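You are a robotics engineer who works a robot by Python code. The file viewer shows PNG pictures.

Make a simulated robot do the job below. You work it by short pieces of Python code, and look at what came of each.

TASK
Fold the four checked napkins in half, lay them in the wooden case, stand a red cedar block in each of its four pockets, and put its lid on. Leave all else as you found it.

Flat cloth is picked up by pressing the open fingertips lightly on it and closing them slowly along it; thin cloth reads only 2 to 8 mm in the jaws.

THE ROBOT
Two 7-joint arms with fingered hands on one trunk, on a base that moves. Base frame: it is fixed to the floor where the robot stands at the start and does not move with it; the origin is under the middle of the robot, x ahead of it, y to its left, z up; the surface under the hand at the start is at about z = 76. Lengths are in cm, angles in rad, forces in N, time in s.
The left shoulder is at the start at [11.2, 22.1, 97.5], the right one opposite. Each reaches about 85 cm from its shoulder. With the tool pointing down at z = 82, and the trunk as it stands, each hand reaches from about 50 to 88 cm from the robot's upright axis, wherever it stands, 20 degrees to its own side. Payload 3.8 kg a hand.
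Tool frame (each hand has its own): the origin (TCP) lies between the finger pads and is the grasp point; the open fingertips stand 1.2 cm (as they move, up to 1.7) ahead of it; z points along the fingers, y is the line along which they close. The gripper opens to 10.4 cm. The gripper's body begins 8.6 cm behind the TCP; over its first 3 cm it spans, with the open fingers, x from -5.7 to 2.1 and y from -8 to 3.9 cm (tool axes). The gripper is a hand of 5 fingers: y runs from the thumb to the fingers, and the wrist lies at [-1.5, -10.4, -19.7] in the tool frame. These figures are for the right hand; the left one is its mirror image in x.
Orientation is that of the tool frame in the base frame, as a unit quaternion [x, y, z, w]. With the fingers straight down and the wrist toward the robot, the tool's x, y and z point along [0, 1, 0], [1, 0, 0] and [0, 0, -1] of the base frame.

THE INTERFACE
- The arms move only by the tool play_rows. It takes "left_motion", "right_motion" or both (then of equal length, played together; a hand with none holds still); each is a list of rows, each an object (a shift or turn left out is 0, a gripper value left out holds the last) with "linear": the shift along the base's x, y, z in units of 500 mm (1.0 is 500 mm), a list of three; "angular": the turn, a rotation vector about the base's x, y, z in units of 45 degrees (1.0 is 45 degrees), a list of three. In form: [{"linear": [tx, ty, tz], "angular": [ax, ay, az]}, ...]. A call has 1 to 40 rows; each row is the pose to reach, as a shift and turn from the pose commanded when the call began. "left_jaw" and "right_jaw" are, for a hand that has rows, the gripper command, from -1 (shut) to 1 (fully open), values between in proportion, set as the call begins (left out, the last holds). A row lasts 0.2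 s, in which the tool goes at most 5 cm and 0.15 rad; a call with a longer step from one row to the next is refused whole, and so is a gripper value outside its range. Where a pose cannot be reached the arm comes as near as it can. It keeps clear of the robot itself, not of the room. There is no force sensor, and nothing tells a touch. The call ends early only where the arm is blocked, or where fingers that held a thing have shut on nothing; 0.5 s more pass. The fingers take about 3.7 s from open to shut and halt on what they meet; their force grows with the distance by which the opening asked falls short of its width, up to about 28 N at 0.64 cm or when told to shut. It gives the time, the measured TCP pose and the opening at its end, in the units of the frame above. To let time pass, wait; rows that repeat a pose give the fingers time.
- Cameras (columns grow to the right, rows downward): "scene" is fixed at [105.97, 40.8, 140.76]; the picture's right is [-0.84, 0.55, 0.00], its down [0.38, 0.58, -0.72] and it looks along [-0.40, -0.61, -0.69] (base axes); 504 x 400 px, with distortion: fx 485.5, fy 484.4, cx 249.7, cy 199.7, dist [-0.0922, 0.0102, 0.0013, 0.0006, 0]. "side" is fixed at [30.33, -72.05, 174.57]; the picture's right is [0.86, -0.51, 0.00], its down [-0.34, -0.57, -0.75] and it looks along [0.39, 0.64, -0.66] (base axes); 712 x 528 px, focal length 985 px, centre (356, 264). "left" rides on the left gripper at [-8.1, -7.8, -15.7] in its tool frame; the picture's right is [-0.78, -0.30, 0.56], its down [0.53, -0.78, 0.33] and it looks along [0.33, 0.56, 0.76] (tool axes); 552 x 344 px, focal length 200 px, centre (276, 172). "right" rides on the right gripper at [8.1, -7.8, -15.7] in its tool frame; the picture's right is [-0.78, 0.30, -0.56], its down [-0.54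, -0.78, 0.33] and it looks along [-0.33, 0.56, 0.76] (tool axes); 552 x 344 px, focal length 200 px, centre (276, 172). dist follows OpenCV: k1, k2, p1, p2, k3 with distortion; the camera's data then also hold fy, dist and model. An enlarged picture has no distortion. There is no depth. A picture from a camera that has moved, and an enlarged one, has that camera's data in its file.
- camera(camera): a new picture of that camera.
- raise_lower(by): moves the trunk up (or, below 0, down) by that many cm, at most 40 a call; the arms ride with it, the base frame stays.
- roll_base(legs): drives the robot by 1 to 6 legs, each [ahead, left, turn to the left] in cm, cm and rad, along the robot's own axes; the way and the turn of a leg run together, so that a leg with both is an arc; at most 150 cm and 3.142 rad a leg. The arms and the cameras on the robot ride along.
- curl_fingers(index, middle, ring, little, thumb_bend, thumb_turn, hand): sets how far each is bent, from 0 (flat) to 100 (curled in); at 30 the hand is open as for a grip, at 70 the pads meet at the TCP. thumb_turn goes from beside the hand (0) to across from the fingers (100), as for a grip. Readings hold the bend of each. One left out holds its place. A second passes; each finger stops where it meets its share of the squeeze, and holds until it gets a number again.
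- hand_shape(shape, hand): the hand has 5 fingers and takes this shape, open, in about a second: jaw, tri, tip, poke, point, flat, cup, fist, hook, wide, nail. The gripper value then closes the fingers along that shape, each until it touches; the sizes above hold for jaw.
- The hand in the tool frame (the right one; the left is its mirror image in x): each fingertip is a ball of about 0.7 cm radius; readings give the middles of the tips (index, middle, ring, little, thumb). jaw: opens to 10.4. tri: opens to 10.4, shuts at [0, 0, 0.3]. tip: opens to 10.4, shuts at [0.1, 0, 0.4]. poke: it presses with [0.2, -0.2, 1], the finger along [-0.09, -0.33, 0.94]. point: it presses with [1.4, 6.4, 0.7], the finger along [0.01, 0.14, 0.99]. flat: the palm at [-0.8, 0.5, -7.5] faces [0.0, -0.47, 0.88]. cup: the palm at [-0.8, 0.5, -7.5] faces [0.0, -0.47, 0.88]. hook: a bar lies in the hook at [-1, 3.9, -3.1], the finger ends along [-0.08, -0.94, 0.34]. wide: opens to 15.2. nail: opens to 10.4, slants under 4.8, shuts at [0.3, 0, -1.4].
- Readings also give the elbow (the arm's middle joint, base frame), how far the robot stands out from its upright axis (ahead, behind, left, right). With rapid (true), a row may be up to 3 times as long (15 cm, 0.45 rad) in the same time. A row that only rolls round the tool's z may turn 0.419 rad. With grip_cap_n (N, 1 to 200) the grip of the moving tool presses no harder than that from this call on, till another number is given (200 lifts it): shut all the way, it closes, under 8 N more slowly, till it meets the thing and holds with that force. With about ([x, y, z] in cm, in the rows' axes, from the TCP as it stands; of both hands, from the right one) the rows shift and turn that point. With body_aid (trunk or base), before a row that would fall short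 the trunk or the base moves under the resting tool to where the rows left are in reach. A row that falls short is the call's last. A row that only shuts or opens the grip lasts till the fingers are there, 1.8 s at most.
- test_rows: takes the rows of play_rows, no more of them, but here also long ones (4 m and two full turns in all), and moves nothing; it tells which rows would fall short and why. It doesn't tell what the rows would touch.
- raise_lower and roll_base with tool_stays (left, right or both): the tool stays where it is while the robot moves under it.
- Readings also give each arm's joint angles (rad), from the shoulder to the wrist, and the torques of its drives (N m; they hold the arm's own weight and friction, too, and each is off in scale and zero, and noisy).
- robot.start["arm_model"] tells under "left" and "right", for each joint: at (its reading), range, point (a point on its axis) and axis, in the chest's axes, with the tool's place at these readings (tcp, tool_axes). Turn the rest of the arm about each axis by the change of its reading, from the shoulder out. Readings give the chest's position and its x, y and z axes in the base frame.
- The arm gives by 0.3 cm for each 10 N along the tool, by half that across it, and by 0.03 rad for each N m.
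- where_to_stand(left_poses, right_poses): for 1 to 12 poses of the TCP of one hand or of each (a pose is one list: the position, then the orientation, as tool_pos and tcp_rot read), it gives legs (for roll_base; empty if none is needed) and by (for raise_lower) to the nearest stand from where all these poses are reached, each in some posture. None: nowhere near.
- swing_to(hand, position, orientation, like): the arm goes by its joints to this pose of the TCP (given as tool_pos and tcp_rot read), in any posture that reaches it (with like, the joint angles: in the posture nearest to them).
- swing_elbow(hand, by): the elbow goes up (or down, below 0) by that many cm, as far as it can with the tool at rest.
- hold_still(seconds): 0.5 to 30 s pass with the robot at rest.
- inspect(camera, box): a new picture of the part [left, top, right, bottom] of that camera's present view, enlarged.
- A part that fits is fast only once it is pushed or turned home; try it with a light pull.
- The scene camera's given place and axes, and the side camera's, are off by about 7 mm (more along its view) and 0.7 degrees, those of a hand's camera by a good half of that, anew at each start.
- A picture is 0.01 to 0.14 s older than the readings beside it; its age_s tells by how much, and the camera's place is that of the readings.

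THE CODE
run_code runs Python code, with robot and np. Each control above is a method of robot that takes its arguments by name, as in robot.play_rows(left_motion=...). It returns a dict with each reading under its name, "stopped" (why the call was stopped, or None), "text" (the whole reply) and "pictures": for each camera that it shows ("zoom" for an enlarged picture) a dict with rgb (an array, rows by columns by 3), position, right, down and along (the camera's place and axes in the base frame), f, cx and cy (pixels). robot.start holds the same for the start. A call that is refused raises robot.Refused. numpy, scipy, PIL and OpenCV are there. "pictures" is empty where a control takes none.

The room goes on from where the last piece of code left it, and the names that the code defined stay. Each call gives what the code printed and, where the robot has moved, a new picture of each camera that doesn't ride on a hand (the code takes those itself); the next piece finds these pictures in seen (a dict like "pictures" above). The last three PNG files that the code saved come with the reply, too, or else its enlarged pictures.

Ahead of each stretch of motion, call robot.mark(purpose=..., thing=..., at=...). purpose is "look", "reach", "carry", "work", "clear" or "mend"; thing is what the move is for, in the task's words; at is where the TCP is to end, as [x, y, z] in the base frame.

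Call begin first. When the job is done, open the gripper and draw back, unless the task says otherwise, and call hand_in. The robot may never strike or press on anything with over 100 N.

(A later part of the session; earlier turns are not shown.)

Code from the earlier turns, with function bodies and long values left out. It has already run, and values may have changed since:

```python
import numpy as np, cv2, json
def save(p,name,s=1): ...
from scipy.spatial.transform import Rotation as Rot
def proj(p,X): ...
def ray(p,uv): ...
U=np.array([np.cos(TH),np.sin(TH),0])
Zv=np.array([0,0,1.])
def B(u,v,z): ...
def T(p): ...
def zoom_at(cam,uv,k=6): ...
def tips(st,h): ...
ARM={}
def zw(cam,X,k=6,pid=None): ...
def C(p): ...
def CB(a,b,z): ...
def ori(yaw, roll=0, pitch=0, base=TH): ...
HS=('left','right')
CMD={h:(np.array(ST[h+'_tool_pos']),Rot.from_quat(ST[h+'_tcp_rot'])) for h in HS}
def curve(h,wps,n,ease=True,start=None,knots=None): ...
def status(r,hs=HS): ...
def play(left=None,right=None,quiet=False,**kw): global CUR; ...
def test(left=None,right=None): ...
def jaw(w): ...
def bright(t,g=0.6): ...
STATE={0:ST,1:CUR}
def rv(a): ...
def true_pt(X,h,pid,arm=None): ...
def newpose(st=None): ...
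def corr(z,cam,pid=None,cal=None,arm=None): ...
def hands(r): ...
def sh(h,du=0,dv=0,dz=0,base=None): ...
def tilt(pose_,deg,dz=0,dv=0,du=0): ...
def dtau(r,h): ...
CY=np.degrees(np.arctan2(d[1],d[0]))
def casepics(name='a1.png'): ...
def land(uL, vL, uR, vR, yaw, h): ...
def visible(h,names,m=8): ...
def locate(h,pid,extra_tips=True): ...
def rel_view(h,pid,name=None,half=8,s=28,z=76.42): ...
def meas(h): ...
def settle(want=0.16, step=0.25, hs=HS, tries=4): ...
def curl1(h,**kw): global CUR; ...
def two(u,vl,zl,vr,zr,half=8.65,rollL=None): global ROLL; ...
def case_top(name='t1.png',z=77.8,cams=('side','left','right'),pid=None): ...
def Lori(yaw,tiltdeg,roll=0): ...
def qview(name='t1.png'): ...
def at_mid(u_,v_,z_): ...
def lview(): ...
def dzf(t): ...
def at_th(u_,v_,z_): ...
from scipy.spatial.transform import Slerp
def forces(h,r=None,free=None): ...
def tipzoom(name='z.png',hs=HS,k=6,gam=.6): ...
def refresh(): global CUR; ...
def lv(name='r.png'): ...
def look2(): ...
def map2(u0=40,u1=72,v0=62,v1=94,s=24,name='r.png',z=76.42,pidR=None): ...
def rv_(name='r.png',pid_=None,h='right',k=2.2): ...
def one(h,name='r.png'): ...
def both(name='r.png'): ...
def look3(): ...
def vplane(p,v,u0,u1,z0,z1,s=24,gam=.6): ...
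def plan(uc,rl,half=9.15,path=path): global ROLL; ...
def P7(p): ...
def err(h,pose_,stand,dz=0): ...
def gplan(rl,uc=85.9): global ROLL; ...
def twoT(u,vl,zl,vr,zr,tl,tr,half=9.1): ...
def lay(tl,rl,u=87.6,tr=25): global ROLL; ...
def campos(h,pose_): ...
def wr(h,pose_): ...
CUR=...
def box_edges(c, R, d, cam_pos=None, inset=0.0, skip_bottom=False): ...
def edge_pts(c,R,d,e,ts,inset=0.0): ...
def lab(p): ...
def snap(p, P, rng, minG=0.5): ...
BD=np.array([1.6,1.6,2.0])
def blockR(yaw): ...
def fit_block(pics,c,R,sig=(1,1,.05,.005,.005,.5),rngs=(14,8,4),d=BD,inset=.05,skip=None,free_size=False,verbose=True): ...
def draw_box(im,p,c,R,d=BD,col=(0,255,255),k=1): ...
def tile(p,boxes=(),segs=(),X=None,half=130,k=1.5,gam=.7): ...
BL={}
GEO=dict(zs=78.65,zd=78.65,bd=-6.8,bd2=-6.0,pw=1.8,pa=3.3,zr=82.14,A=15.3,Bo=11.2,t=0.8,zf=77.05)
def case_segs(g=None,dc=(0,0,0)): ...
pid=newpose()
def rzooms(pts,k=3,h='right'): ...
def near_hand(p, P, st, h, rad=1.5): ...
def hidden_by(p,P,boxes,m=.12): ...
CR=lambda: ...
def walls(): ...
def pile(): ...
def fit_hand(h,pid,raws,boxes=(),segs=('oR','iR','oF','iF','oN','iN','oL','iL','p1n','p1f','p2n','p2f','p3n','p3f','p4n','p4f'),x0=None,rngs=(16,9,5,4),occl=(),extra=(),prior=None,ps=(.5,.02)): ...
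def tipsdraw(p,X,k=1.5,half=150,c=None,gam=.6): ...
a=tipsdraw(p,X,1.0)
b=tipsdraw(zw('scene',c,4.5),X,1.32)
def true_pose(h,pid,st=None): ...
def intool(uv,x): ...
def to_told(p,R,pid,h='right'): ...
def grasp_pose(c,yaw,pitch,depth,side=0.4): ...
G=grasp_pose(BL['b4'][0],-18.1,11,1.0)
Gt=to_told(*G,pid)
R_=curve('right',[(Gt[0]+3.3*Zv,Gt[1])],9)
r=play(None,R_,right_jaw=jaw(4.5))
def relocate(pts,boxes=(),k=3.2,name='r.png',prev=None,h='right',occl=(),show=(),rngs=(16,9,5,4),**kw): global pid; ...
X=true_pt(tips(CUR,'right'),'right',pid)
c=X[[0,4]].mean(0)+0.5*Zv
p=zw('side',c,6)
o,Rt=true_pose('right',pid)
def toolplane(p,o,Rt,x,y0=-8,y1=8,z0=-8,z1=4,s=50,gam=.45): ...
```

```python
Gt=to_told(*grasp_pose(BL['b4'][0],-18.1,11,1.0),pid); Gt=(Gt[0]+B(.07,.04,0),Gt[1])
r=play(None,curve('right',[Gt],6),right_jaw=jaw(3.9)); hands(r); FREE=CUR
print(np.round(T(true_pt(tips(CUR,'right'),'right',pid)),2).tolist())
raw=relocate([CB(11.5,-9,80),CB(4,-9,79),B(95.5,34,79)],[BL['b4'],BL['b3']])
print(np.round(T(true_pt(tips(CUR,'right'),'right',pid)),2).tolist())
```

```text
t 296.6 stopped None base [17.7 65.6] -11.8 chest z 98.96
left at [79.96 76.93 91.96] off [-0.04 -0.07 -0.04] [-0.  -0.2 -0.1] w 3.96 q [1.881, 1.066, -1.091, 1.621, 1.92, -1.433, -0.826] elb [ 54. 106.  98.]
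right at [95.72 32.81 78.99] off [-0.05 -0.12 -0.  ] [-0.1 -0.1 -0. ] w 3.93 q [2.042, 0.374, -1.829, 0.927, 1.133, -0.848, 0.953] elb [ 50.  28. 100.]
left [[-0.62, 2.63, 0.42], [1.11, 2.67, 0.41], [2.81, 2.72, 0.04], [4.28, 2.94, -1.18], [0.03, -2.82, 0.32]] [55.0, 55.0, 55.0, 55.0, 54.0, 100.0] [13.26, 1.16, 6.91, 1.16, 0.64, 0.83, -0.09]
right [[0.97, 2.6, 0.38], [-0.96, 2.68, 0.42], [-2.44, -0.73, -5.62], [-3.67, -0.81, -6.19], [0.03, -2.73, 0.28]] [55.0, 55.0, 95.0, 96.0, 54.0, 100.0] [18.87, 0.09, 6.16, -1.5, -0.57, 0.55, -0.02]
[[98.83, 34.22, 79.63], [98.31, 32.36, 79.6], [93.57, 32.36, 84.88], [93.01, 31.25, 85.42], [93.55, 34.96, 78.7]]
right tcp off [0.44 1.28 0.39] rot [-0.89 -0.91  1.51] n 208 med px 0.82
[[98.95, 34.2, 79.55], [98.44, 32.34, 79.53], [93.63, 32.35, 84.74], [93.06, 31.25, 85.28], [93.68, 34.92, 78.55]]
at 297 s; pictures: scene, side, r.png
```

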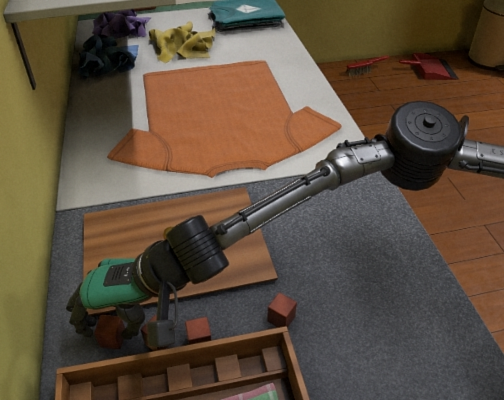

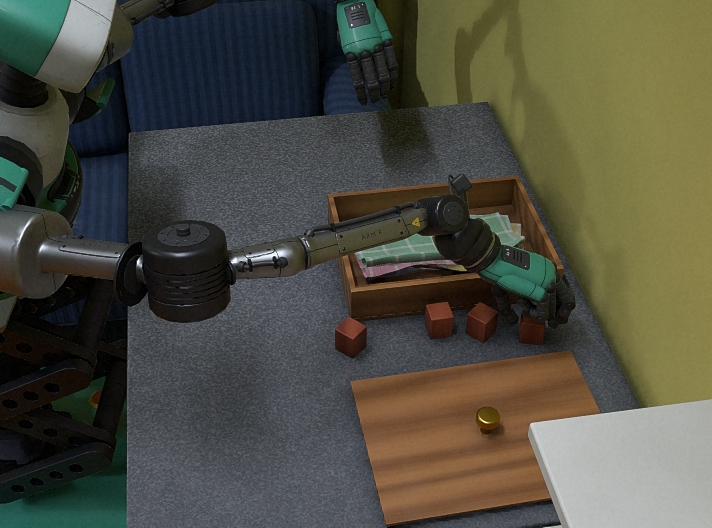

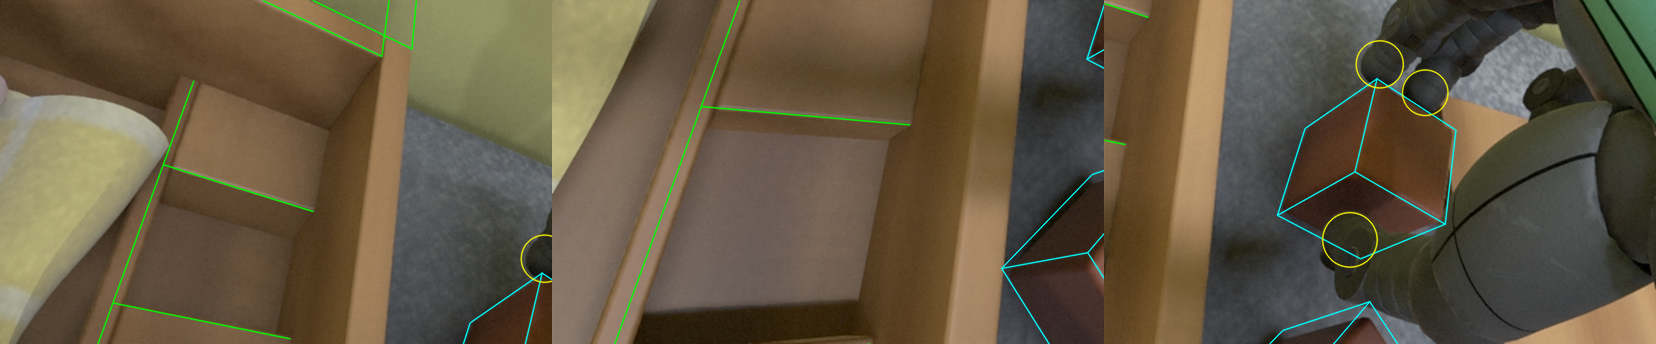

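```python
def clipseg(p,a,b,m=3):
    da=(a-p['position'])@np.asarray(p['along']); db=(b-p['position'])@np.asarray(p['along'])
    if da<m and db<m: return None
    if da<m: a=a+(b-a)*(m-da)/(db-da)
    if db<m: b=b+(a-b)*(m-db)/(da-db)
    return a,b
_tile=tile
def tile(p,boxes=(),segs=(),**kw): return _tile(p,boxes,[s for s in (clipseg(p,*s) for s in segs) if s is not None],**kw)
r=play(None,[CMD['right']]*2,right_jaw=-1,grip_cap_n=8); hands(r); forces('right')
def skipper(pics,h='right',occl=()):
    st=dict(CUR); st['_pid']=pid
    return lambda i,P,e: near_hand(pics[i],P,st,h)|hidden_by(pics[i],P,list(occl)+walls(),.05)
c,R=BL['b3']; ps=[zw('side',c,6)]; BL['b3']=fit_block(ps,c,R,sig=(.5,.5,.01,.002,.002,.3),rngs=(20,12,6,4),skip=skipper(ps))
ARM['right',pid]=ARM['right',pid-1]
raw=relocate([CB(11.5,-9,80),CB(4,-9,79),B(95.5,34,79)],[BL['b3']],occl=[(*BL['b4'],BD)],show=[BL['b4']])
def meas_block(c,R,cams=('right','side','scene'),name='b.png',sig=(.5,.5,.5,.1,.1,.1),rngs=(16,9,5,4),occl=(),h='right'):
    ps=[zw(cm,c,4 if cm in HS else 6,pid if cm==h else None) for cm in cams]
    c,R=fit_block(ps,c,R,sig=sig,rngs=rngs,skip=skipper(ps,h,occl))
    ims=[tile(p,[(c,R)],[s for k_,s in case_segs().items() if k_!='d2'],X=c,half=170,k=1.5,gam=.6) for p in ps]; save(np.hstack(ims),name); return c,R
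c,R=meas_block(*BL['b4'])
o,Rt=true_pose('right',pid); INH=((c-o)@Rt,Rt.T@R); print('in hand',np.round(INH[0],2))
```

```text
t 298.1 stopped None base [17.7 65.6] -11.8 chest z 98.96
left at [79.96 76.94 91.97] off [-0.04 -0.06 -0.03] [-0.  -0.2 -0.1] w 3.96 q [1.881, 1.066, -1.091, 1.621, 1.92, -1.433, -0.826] elb [ 54. 106.  98.]
right at [95.72 32.82 79.01] off [-0.06 -0.11  0.02] [-0.1 -0.1 -0. ] w 2.78 q [2.042, 0.375, -1.829, 0.929, 1.133, -0.848, 0.955] elb [ 50.  28. 100.]
left [[-0.62, 2.63, 0.42], [1.11, 2.67, 0.41], [2.81, 2.72, 0.04], [4.28, 2.94, -1.18], [0.03, -2.82, 0.32]] [55.0, 55.0, 55.0, 55.0, 54.0, 100.0] [13.27, 1.23, 6.84, 1.2, 0.66, 0.85, -0.1]
right [[0.86, 2.15, 0.28], [-0.9, 2.19, 0.41], [-2.46, -0.67, -6.21], [-3.59, -0.67, -6.67], [0.01, -2.26, 0.27]] [60.0, 60.0, 100.0, 100.0, 60.0, 100.0] [19.2, 0.07, 6.34, -1.72, -0.53, 0.57, -0.05]
   right thumb/fingers N [-2.7  2.1] dt [ 0.33 -0.02  0.18 -0.22  0.04  0.02 -0.03] res [-0.04 -0.03 -0.   -0.18  0.02  0.02 -0.04] off z 0.02 tips z [79.14 79.01 78.32]
block [89.29 35.77 78.16] rpy [ 0.1 -0.  41.1] half [1.6 1.6 2. ] n 75 med 0.53
right tcp off [0.38 1.35 0.45] rot [-0.42 -0.26  1.38] n 138 med px 0.74
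block [95.9  33.86 78.25] rpy [  1.   -2.4 -17.7] half [1.6 1.6 2. ] n 144 med 0.54
in hand [-0.36 -0.32  1.17]
at 298 s; pictures: scene, side, r.png, b.png
```

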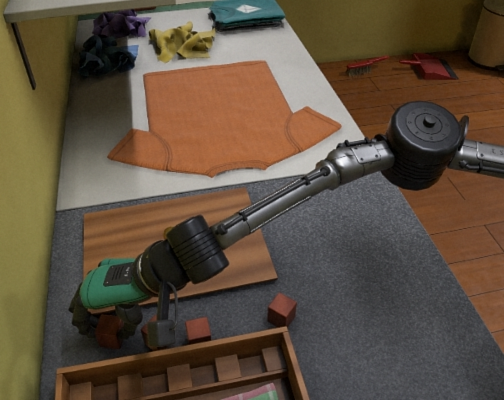

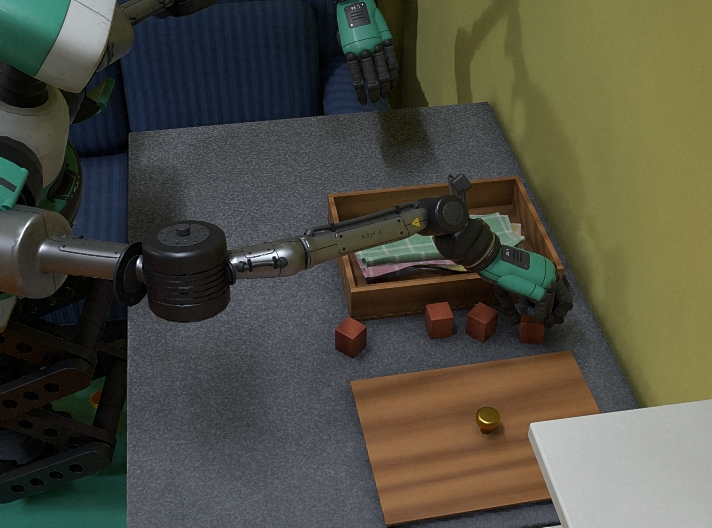

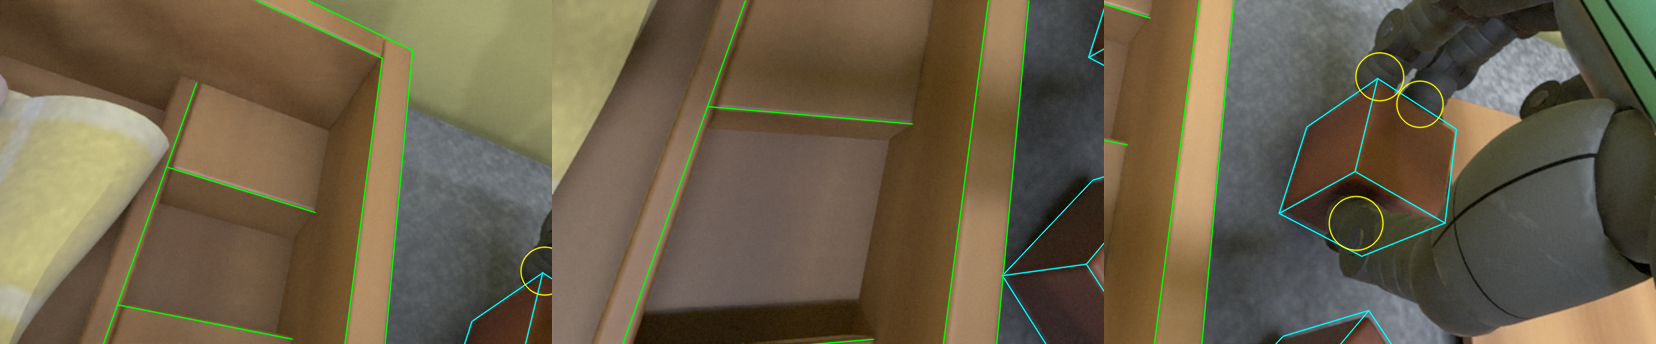

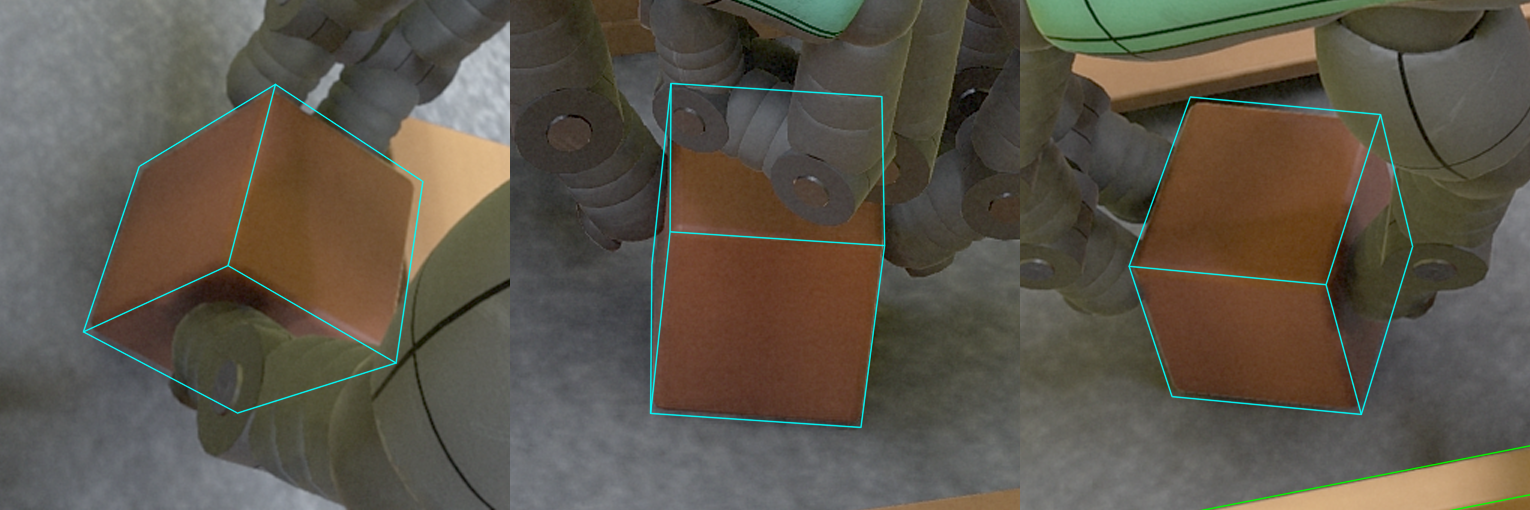

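```python
def hand_for_block(c,R):
    Rh=R@INH[1].T; return to_told(c-Rh@INH[0],Rot.from_matrix(Rh),pid)
def block_now():
    o,Rt=true_pose('right',pid,CUR); return o+Rt@INH[0],Rt@INH[1]
def to_pocket(a,yaw_k=0,db=0.3,zb=79.25,n=14):
    Rb=blockR(CY+90*yaw_k); g=hand_for_block(CB(a,-8.6+db,zb+2),Rb); top=hand_for_block(CB(a,-8.6+db+.1,85.5),Rb)
    p0,R0=CMD['right']; S_=Slerp([0,1],Rot.concatenate([R0,g[1]]))
    w=[(p0+3.2*Zv,R0),(p0*.8+top[0]*.2+(top[0][2]-p0[2]*.8-top[0][2]*.2-.3)*Zv,S_(.25)),(p0*.15+top[0]*.85+(top[0][2]-p0[2]*.15-top[0][2]*.85+.2)*Zv,S_(.9)),(top[0]-1.2*Zv,g[1]),g]
    return curve('right',w,n),hand_for_block(CB(a,-8.6,79.05),Rb)
R_,end=to_pocket(9.9); print(np.round([T(p[0]) for p in R_],1).tolist()); t=test(None,R_+[end]); print(t[:80])
robot.mark(purpose='carry',thing='red cedar block',at=list(end[0]))
r=play(None,R_); hands(r)
def check_block(a,others=(),cams=('right','side','scene'),zb=None):
    global INH
    c,R=block_now()
    raws=relocate([CB(min(a+3.5,12.5),-9,80.5),CB(a-3.5,-9,79),c],list(others),occl=[(c,R,BD+.25)],show=[(c,R)])
    c,R=block_now(); c,R=meas_block(c,R,cams,sig=(.3,.3,.3,.06,.06,.06),occl=[(*b,BD) for b in others]+pile())
    o,Rt=true_pose('right',pid); INH=((c-o)@Rt,Rt.T@R)
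    bot=C(c-2*R[:,2]); print('bottom centre in case',np.round(bot,2),'error',np.round(bot[:2]-[a,-8.6],2),'in hand',np.round(INH[0],2))
    print('tips in case',np.round(C(true_pt(tips(CUR,'right'),'right',pid))[[0,1,4]],2).tolist()); return c,R
c,R=check_block(9.9)
```

```text
[[95.8, 32.9, 79.7], [95.8, 32.9, 80.6], [95.8, 32.9, 81.9], [95.8, 33.1, 83.4], [95.9, 33.9, 85.1], [96.0, 35.0, 86.0], [96.1, 36.5, 86.2], [96.3, 38.5, 86.4], [96.5, 40.3, 86.4], [96.7, 41.8, 86.1], [96.7, 42.5, 84.9], [96.7, 42.5, 83.8], [96.7, 42.5, 82.7], [96.7, 42.4, 82.0]]
every row is in reach
right fingertips at the last pose, as now bent (base frame
t 301.4 stopped None base [17.7 65.6] -11.8 chest z 98.97
left at [79.97 76.94 91.98] off [-0.03 -0.06 -0.02] [-0.  -0.2 -0.1] w 3.96 q [1.881, 1.066, -1.091, 1.621, 1.92, -1.433, -0.826] elb [ 54. 106.  98.]
right at [96.74 42.3  81.99] off [ 0.01 -0.13 -0.01] [ 0.2  0.2 -0.2] w 2.83 q [2.053, 0.223, -1.738, 0.808, 1.346, -0.841, 0.574] elb [ 52.  32. 100.]
left [[-0.62, 2.63, 0.42], [1.11, 2.67, 0.41], [2.81, 2.72, 0.04], [4.28, 2.94, -1.18], [0.03, -2.82, 0.32]] [55.0, 55.0, 55.0, 55.0, 54.0, 100.0] [12.88, 1.22, 6.75, 1.09, 0.62, 0.91, -0.12]
right [[0.91, 2.1, 0.39], [-0.9, 2.19, 0.41], [-2.46, -0.47, -6.6], [-3.69, -0.58, -7.13], [0.07, -2.19, 0.25]] [59.0, 60.0, 100.0, 100.0, 59.0, 100.0] [19.53, -0.28, 5.72, -1.17, -0.3, 0.82, -0.02]
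right tcp off [0.18 1.28 0.35] rot [-0.46 -0.27  1.26] n 39 med px 0.38
block [96.8  43.25 81.16] rpy [ 0.4 -0.5 -1.4] half [1.6 1.6 2. ] n 104 med 0.77
bottom centre in case [ 9.75 -8.44 79.16] error [-0.15  0.16] in hand [-0.32 -0.29  1.16]
tips in case [[12.0, -7.24, 82.26], [12.07, -9.05, 82.28], [7.73, -8.03, 81.77]]
at 301 s; pictures: scene, side, r.png, b.png
```

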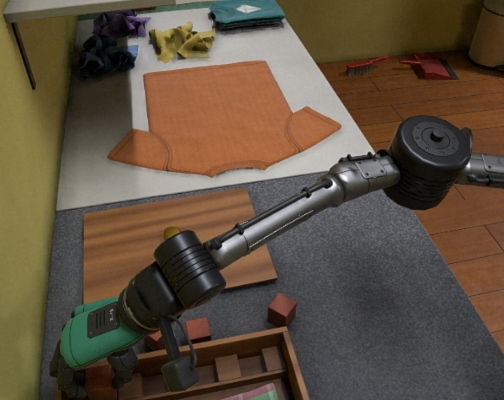

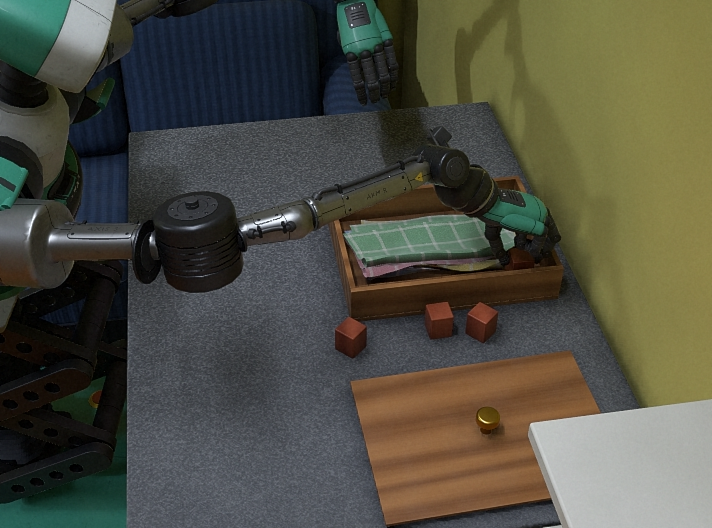

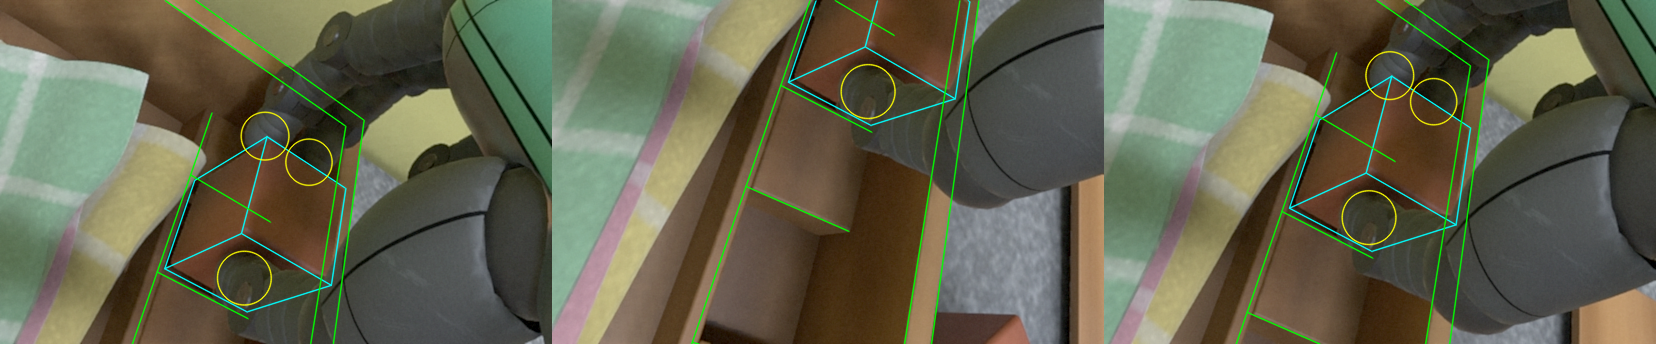

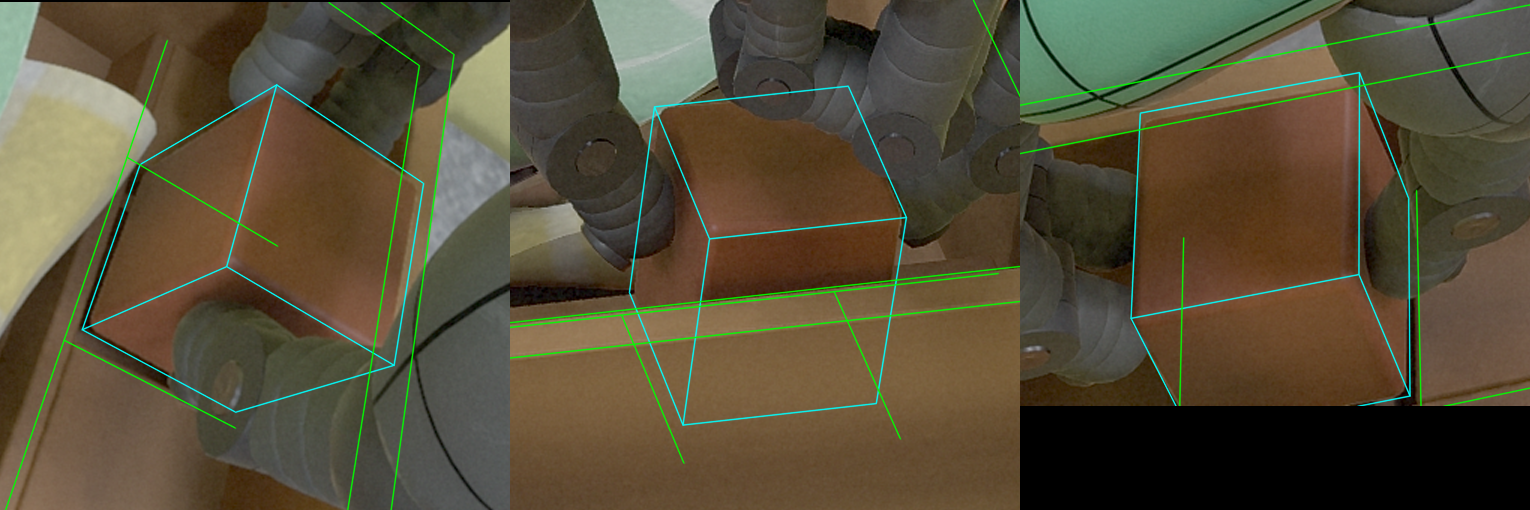

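```python
def insert(a,c,R,da=0.0,db=-0.03,zb=77.05):
    global FREE
    FREE=CUR; Rb=blockR(CY); 
    k=np.round((Rot.from_matrix(Rb.T@R).as_euler('xyz')[2])/(np.pi/2)); Rb=Rb@Rot.from_euler('z',k*np.pi/2).as_matrix()
    dR=Rot.from_matrix(Rb@R.T); o,Rt=true_pose('right',pid); p0,R0=CMD['right']
    def at(z): return (p0+(CB(a+da,-8.6+db,z+2)+dR.apply(o-c)-o),dR*R0)
    z0=(c-2*R[:,2])[2]
    r=play(None,[at(z0-.2),at(78.8),at(78.3),at(77.7),at(77.25),at(zb)]); forces('right'); hands(r); return r
r=insert(9.9,c,R,da=-0.04)
c,R=check_block(9.9)
```

```text
t 303.0 stopped None base [17.7 65.6] -11.8 chest z 98.99
left at [79.88 76.97 91.97] off [-0.12 -0.03 -0.03] [-0.  -0.2 -0.1] w 3.96 q [1.881, 1.066, -1.091, 1.621, 1.92, -1.433, -0.826] elb [ 54. 106.  98.]
right at [96.81 42.25 80.35] off [-0.06 -0.01  0.46] [ 0.1 -0.3 -0.2] w 2.92 q [2.021, 0.215, -1.737, 0.792, 1.328, -0.819, 0.565] elb [ 52.  33. 100.]
   right thumb/fingers N [ 7.8 -1.2] dt [-4.39  0.41 -1.98  0.86  0.15 -0.62 -0.03] res [ 0.13  0.49 -0.08  0.39 -0.05 -0.02  0.03] off z 0.46 tips z [80.25 80.29 79.8 ]
left [[-0.62, 2.63, 0.42], [1.11, 2.67, 0.41], [2.81, 2.72, 0.04], [4.28, 2.94, -1.18], [0.03, -2.82, 0.32]] [55.0, 55.0, 55.0, 55.0, 54.0, 100.0] [13.72, 1.16, 6.95, 1.13, 0.64, 0.82, -0.09]
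right [[0.91, 2.1, 0.39], [-0.7, 2.1, 0.38], [-2.46, -0.47, -6.6], [-3.69, -0.58, -7.13], [-0.06, -2.14, 0.25]] [59.0, 59.0, 100.0, 100.0, 59.0, 100.0] [15.14, 0.13, 3.74, -0.31, -0.15, 0.2, -0.05]
right tcp off [0.19 1.32 0.4 ] rot [-0.32 -0.38  1.37] n 39 med px 0.62
block [96.91 43.26 79.8 ] rpy [ 1.6 -8.8  1.9] half [1.6 1.6 2. ] n 55 med 0.85
bottom centre in case [10.15 -8.38 77.82] error [0.25 0.22] in hand [-0.29 -0.23  0.93]
tips in case [[12.07, -7.23, 80.66], [12.06, -8.84, 80.7], [7.85, -8.21, 80.18]]
at 303 s; pictures: scene, side, r.png, b.png
```

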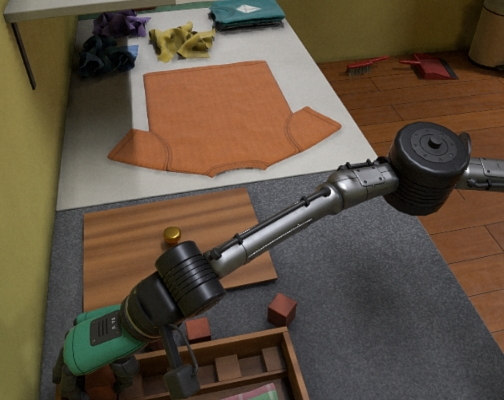

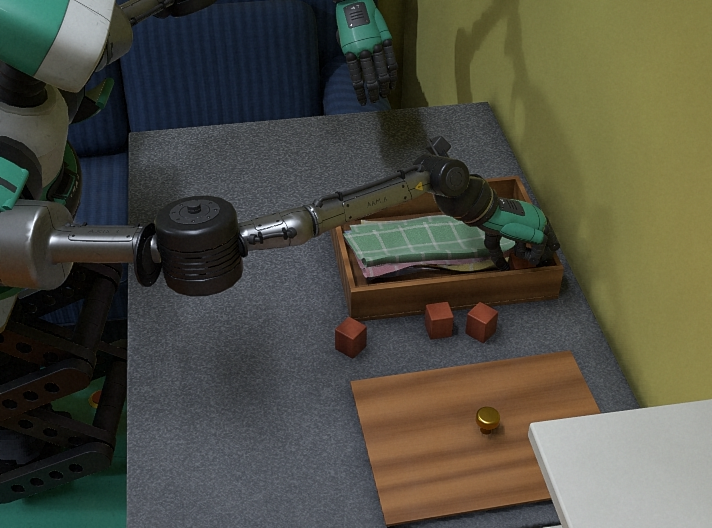

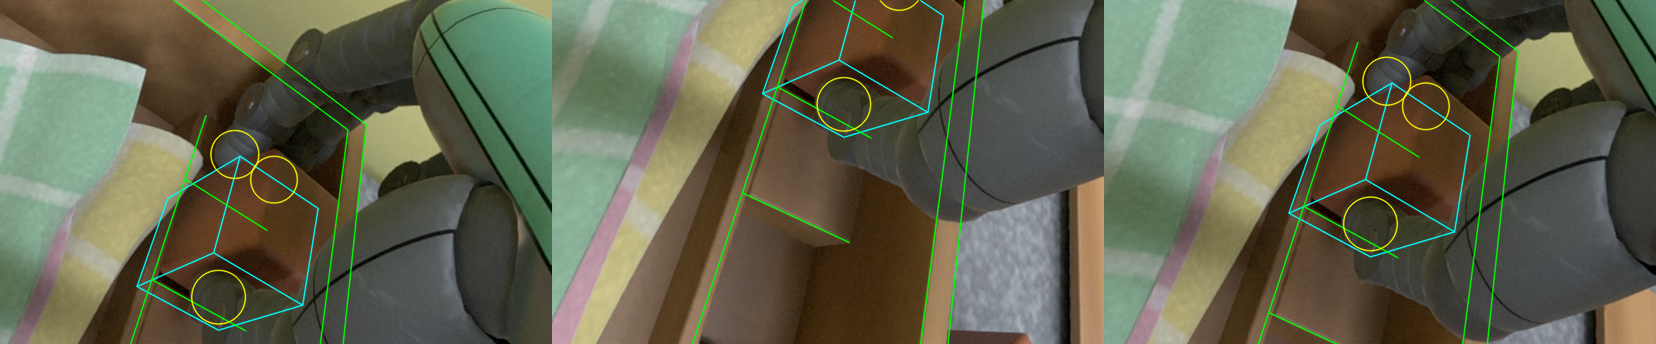

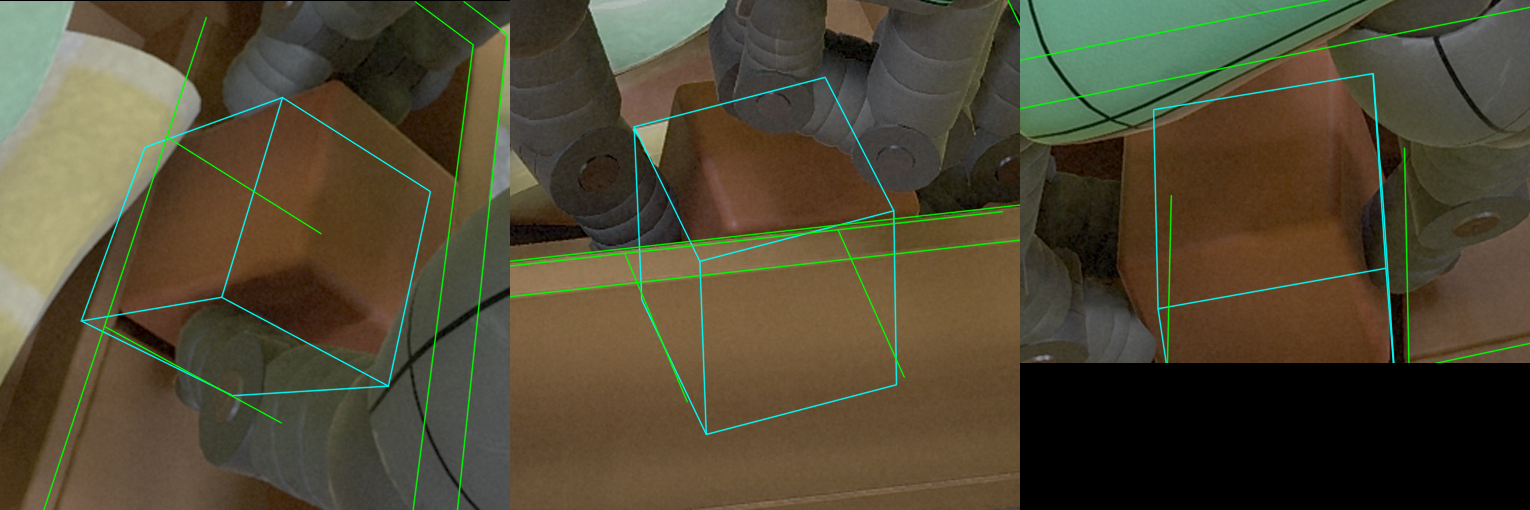

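```python
c,R=meas_block(CB(9.9,-8.6,80.6),blockR(CY),sig=(.3,.3,.3,.08,.08,.08),rngs=(22,14,9,5,4),occl=pile())
print(np.round(C(c-2*R[:,2]),2)); 
print(np.round([C(c+R@(np.array([sx,sy,-1.])*BD)) for sx in(-1,1) for sy in(-1,1)],2))
z=zw('right',CB(9.5,-7.3,78.8),6,pid); a=bright(np.asarray(z['rgb']),.45); b=tile(z,[(c,R)],[s for k_,s in case_segs().items() if k_!='d2'],k=1,gam=.45)
save(np.hstack([a,b]),'r.png',1.5)
z=zw('scene',CB(8,-7.8,78.8),6); a=bright(np.asarray(z['rgb']),.45); b=tile(z,[(c,R)],[s for k_,s in case_segs().items() if k_!='d2'],k=1,gam=.45)
save(np.hstack([a,b]),'s.png',1.5)
```

```text
block [97.   43.05 80.49] rpy [ 8.8 -0.5  0.7] half [1.6 1.6 2. ] n 94 med 0.59
[ 9.95 -8.35 78.52]
[[ 8.39 -9.97 78.26]
 [ 8.31 -6.81 78.75]
 [11.59 -9.89 78.29]
 [11.51 -6.73 78.77]]
at 303 s; pictures: b.png, r.png, s.png
```

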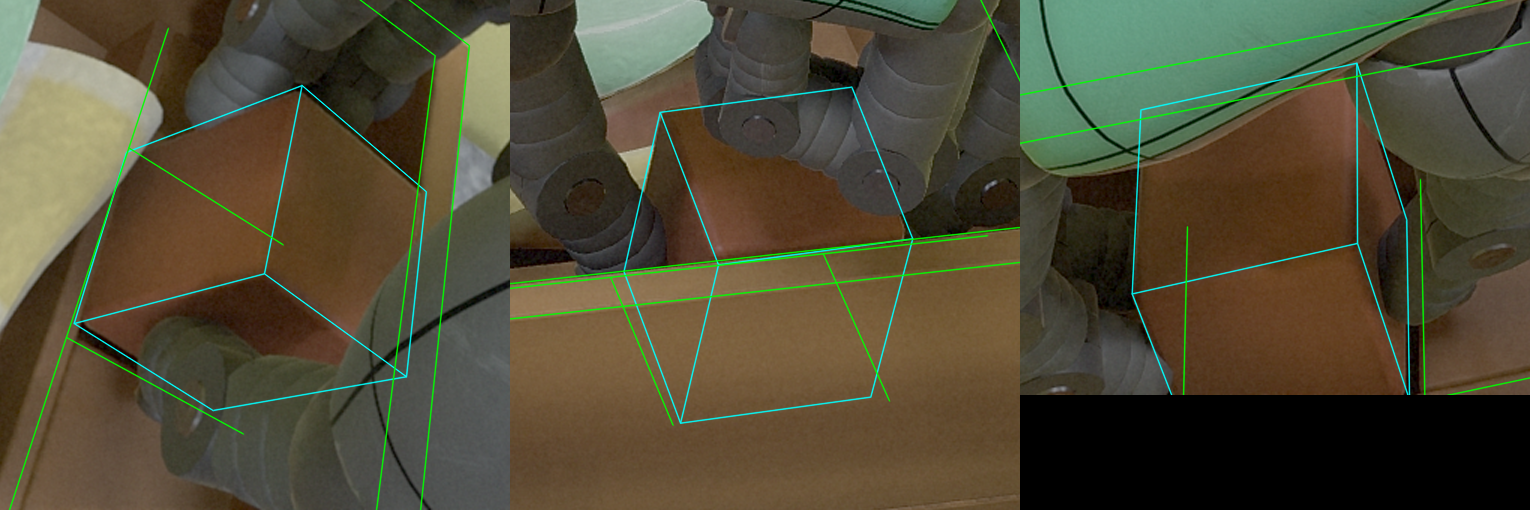

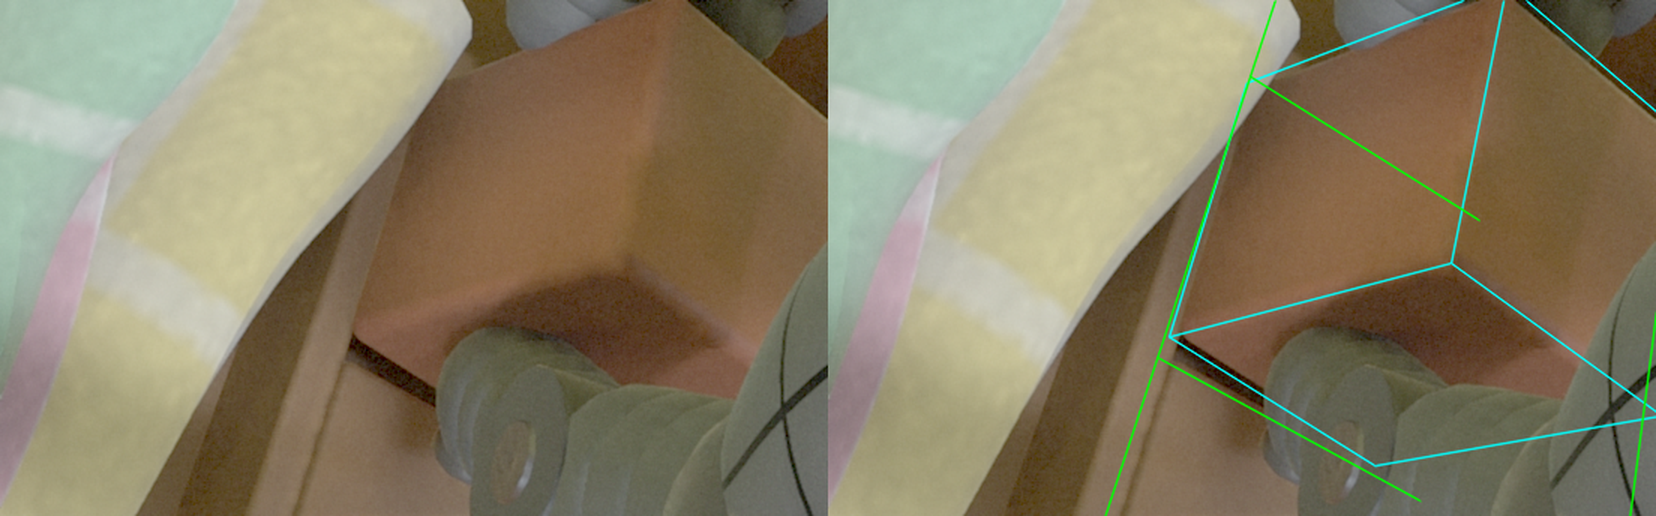

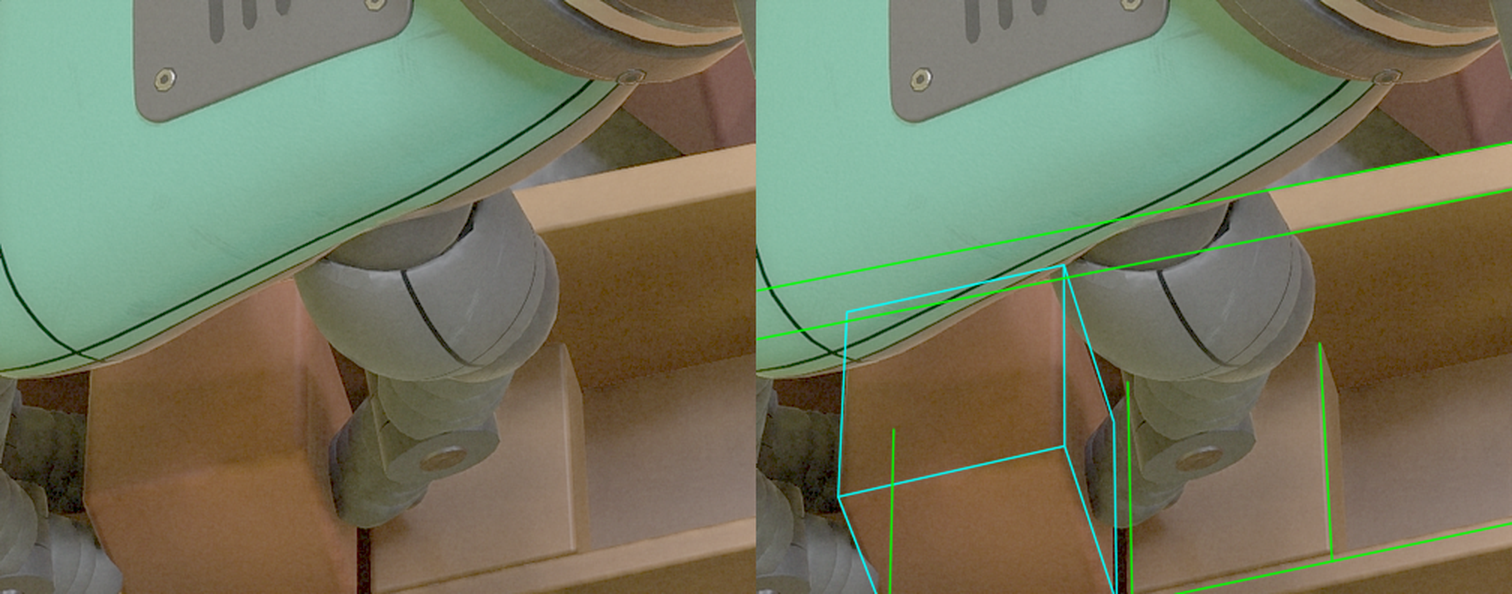

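```python
GEO['bd']=-6.92
robot.mark(purpose='mend',thing='red cedar block',at=list(sh('right',dv=-.3)[0]))
p1=tilt(sh('right',dz=0.55,dv=-0.12),-3); p2=tilt(sh('right',dz=0.55,dv=-0.3),-6)
r=play(None,[p1,p2,p2]); forces('right'); hands(r)
pid=newpose(); ARM['right',pid]=ARM['right',pid-1]
c,R=meas_block(CB(9.93,-8.65,80.5),Rot.from_rotvec(U*np.radians(3)).as_matrix()@blockR(CY),sig=(.3,.3,.4,.08,.08,.08),rngs=(22,14,9,5,4),occl=pile())
def corners(c,R): print('bottom corners',np.round([C(c+R@(np.array([sx,sy,-1.])*BD)) for sx in(-1,1) for sy in(-1,1)],2).tolist())
corners(c,R)
z=zw('right',CB(9.5,-7.3,78.8),6,pid); a=bright(np.asarray(z['rgb']),.45); b=tile(z,[(c,R)],[s for k_,s in case_segs().items() if k_!='d2'],k=1,gam=.45)
save(np.hstack([a,b]),'r.png',1.5)
```

```text
t 303.8 stopped None base [17.7 65.6] -11.8 chest z 98.96
left at [79.97 76.99 91.99] off [-0.03 -0.01 -0.01] [-0.  -0.2 -0.1] w 3.96 q [1.883, 1.066, -1.089, 1.621, 1.92, -1.433, -0.824] elb [ 54. 106.  98.]
right at [96.8  42.02 80.42] off [-0.06  0.06 -0.02] [-0.2  0.1  0. ] w 2.88 q [2.044, 0.183, -1.778, 0.792, 1.267, -0.859, 0.576] elb [ 52.  33. 100.]
   right thumb/fingers N [-13.3  10.8] dt [ 1.08  1.99 -0.63 -1.88 -0.64 -0.43 -0.12] res [-0.17  1.96 -1.1  -1.75 -0.67 -0.27 -0.07] off z -0.02 tips z [80.22 80.43 79.83]
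left [[-0.62, 2.63, 0.42], [1.11, 2.67, 0.41], [2.81, 2.72, 0.04], [4.28, 2.94, -1.18], [0.03, -2.82, 0.32]] [55.0, 55.0, 55.0, 55.0, 54.0, 100.0] [13.71, 1.08, 6.87, 1.19, 0.64, 0.85, -0.1]
right [[0.91, 2.1, 0.39], [-0.7, 2.1, 0.38], [-2.46, -0.47, -6.6], [-3.69, -0.58, -7.13], [-0.06, -2.07, 0.31]] [59.0, 59.0, 100.0, 100.0, 59.0, 100.0] [20.61, 1.71, 5.09, -3.05, -0.94, 0.39, -0.14]
block [97.05 43.06 80.47] rpy [ 6.9 -2.2  1. ] half [1.6 1.6 2. ] n 93 med 0.54
bottom corners [[8.51, -10.04, 78.23], [8.4, -6.86, 78.62], [11.71, -9.94, 78.35], [11.6, -6.77, 78.74]]
at 304 s; pictures: scene, side, b.png, r.png
```

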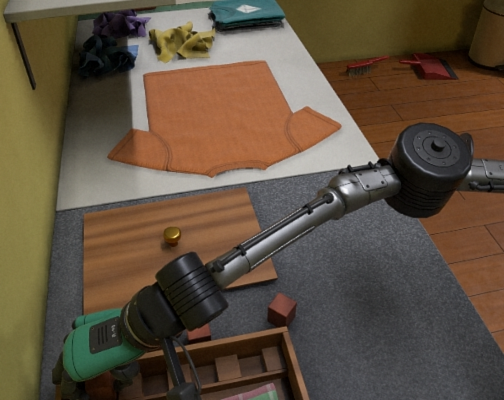

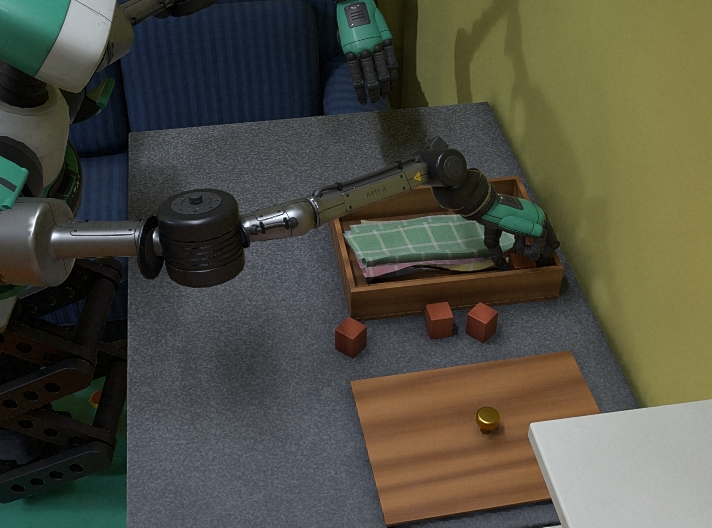

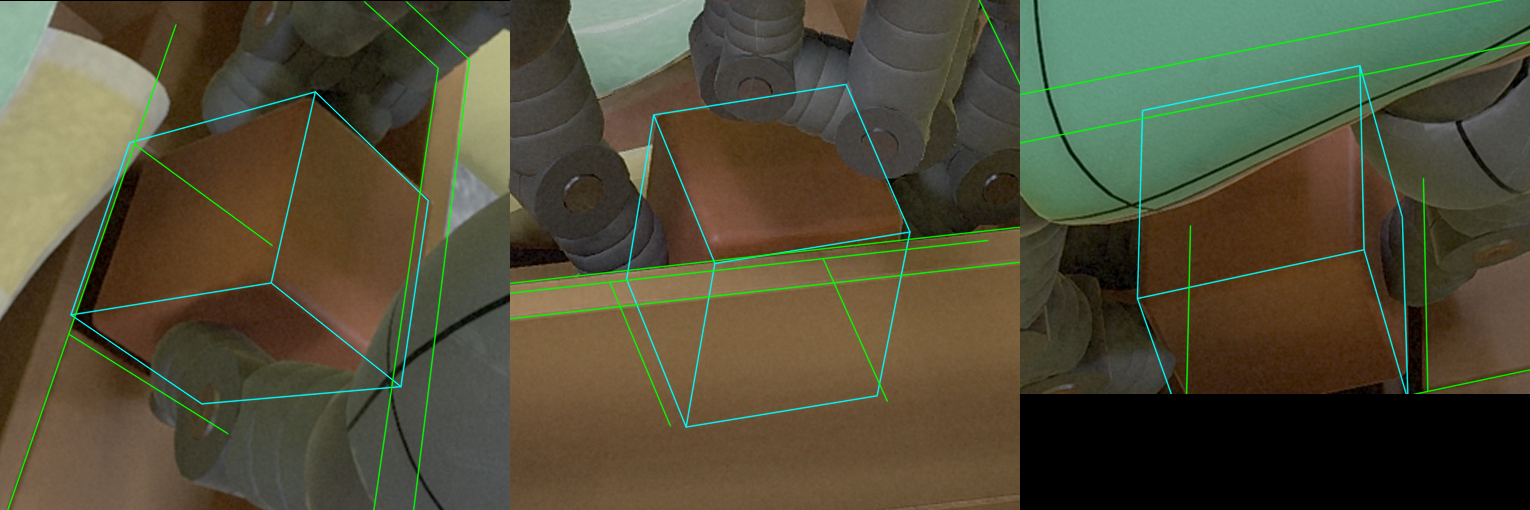

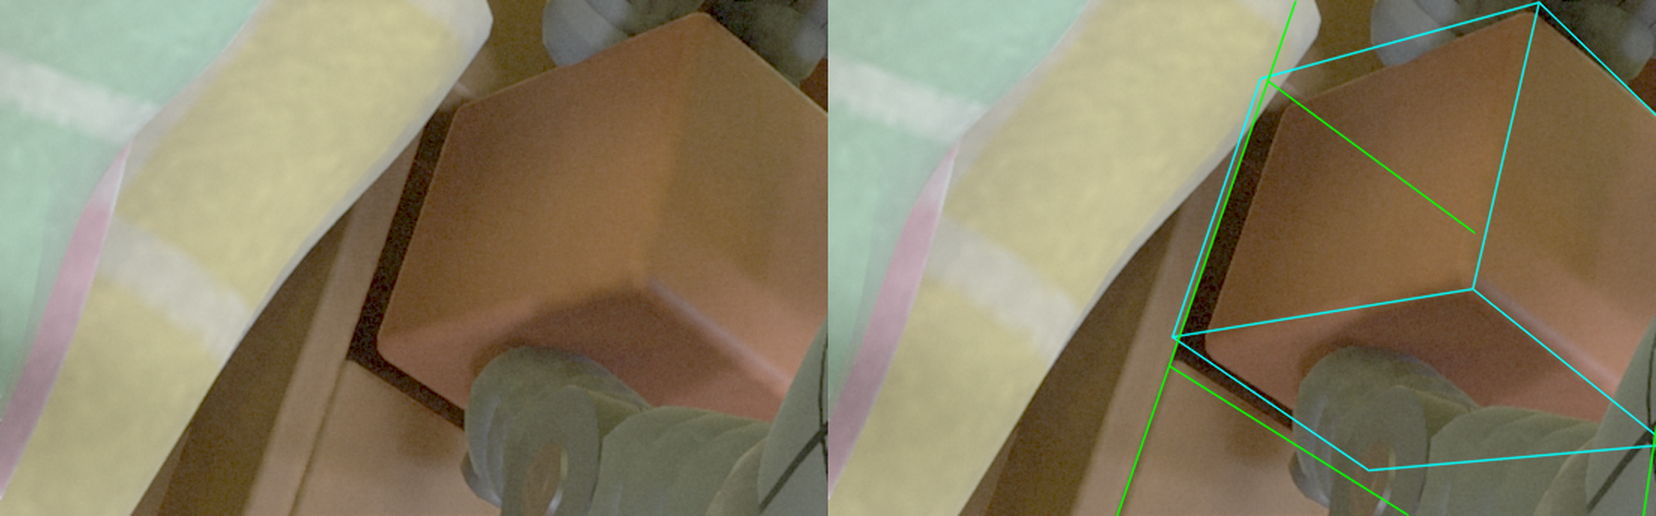

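```python
status(CUR)
c,R=block_now(); print(np.round(C(c),2), np.round(Rot.from_matrix(R).as_euler('xyz',degrees=True),1))
print('tips in case',np.round(C(true_pt(tips(CUR,'right'),'right',pid)),2).tolist())
X=CB(9.9,-8.6,79)
ims=[zw('right',X,3.2,pid)['rgb'],zw('left',X,6)['rgb'] if False else zw('side',X,6)['rgb'],zw('scene',X,6)['rgb']]
for i,im in enumerate(ims): print(im.shape); save(bright(im) if i==0 else im,f'v{i}.png')
```

```text
t 303.8 stopped None base [17.7 65.6] -11.8 chest z 98.96
left at [79.97 76.99 91.99] off [-0.03 -0.01 -0.01] [-0.  -0.2 -0.1] w 3.96 q [1.883, 1.066, -1.089, 1.621, 1.92, -1.433, -0.824] elb [ 54. 106.  98.]
right at [96.8  42.02 80.42] off [-0.06  0.06 -0.02] [-0.2  0.1  0. ] w 2.88 q [2.044, 0.183, -1.778, 0.792, 1.267, -0.859, 0.576] elb [ 52.  33. 100.]
[ 9.89 -8.78 79.92] [ -4.8  -8.3 -17.5]
tips in case [[12.11, -7.47, 80.64], [12.12, -9.06, 80.85], [8.54, -9.97, 87.55], [8.36, -11.13, 88.21], [7.98, -8.51, 80.23]]
(344, 552, 3)
(528, 712, 3)
(396, 504, 3)
at 304 s; pictures: v0.png, v1.png, v2.png
```

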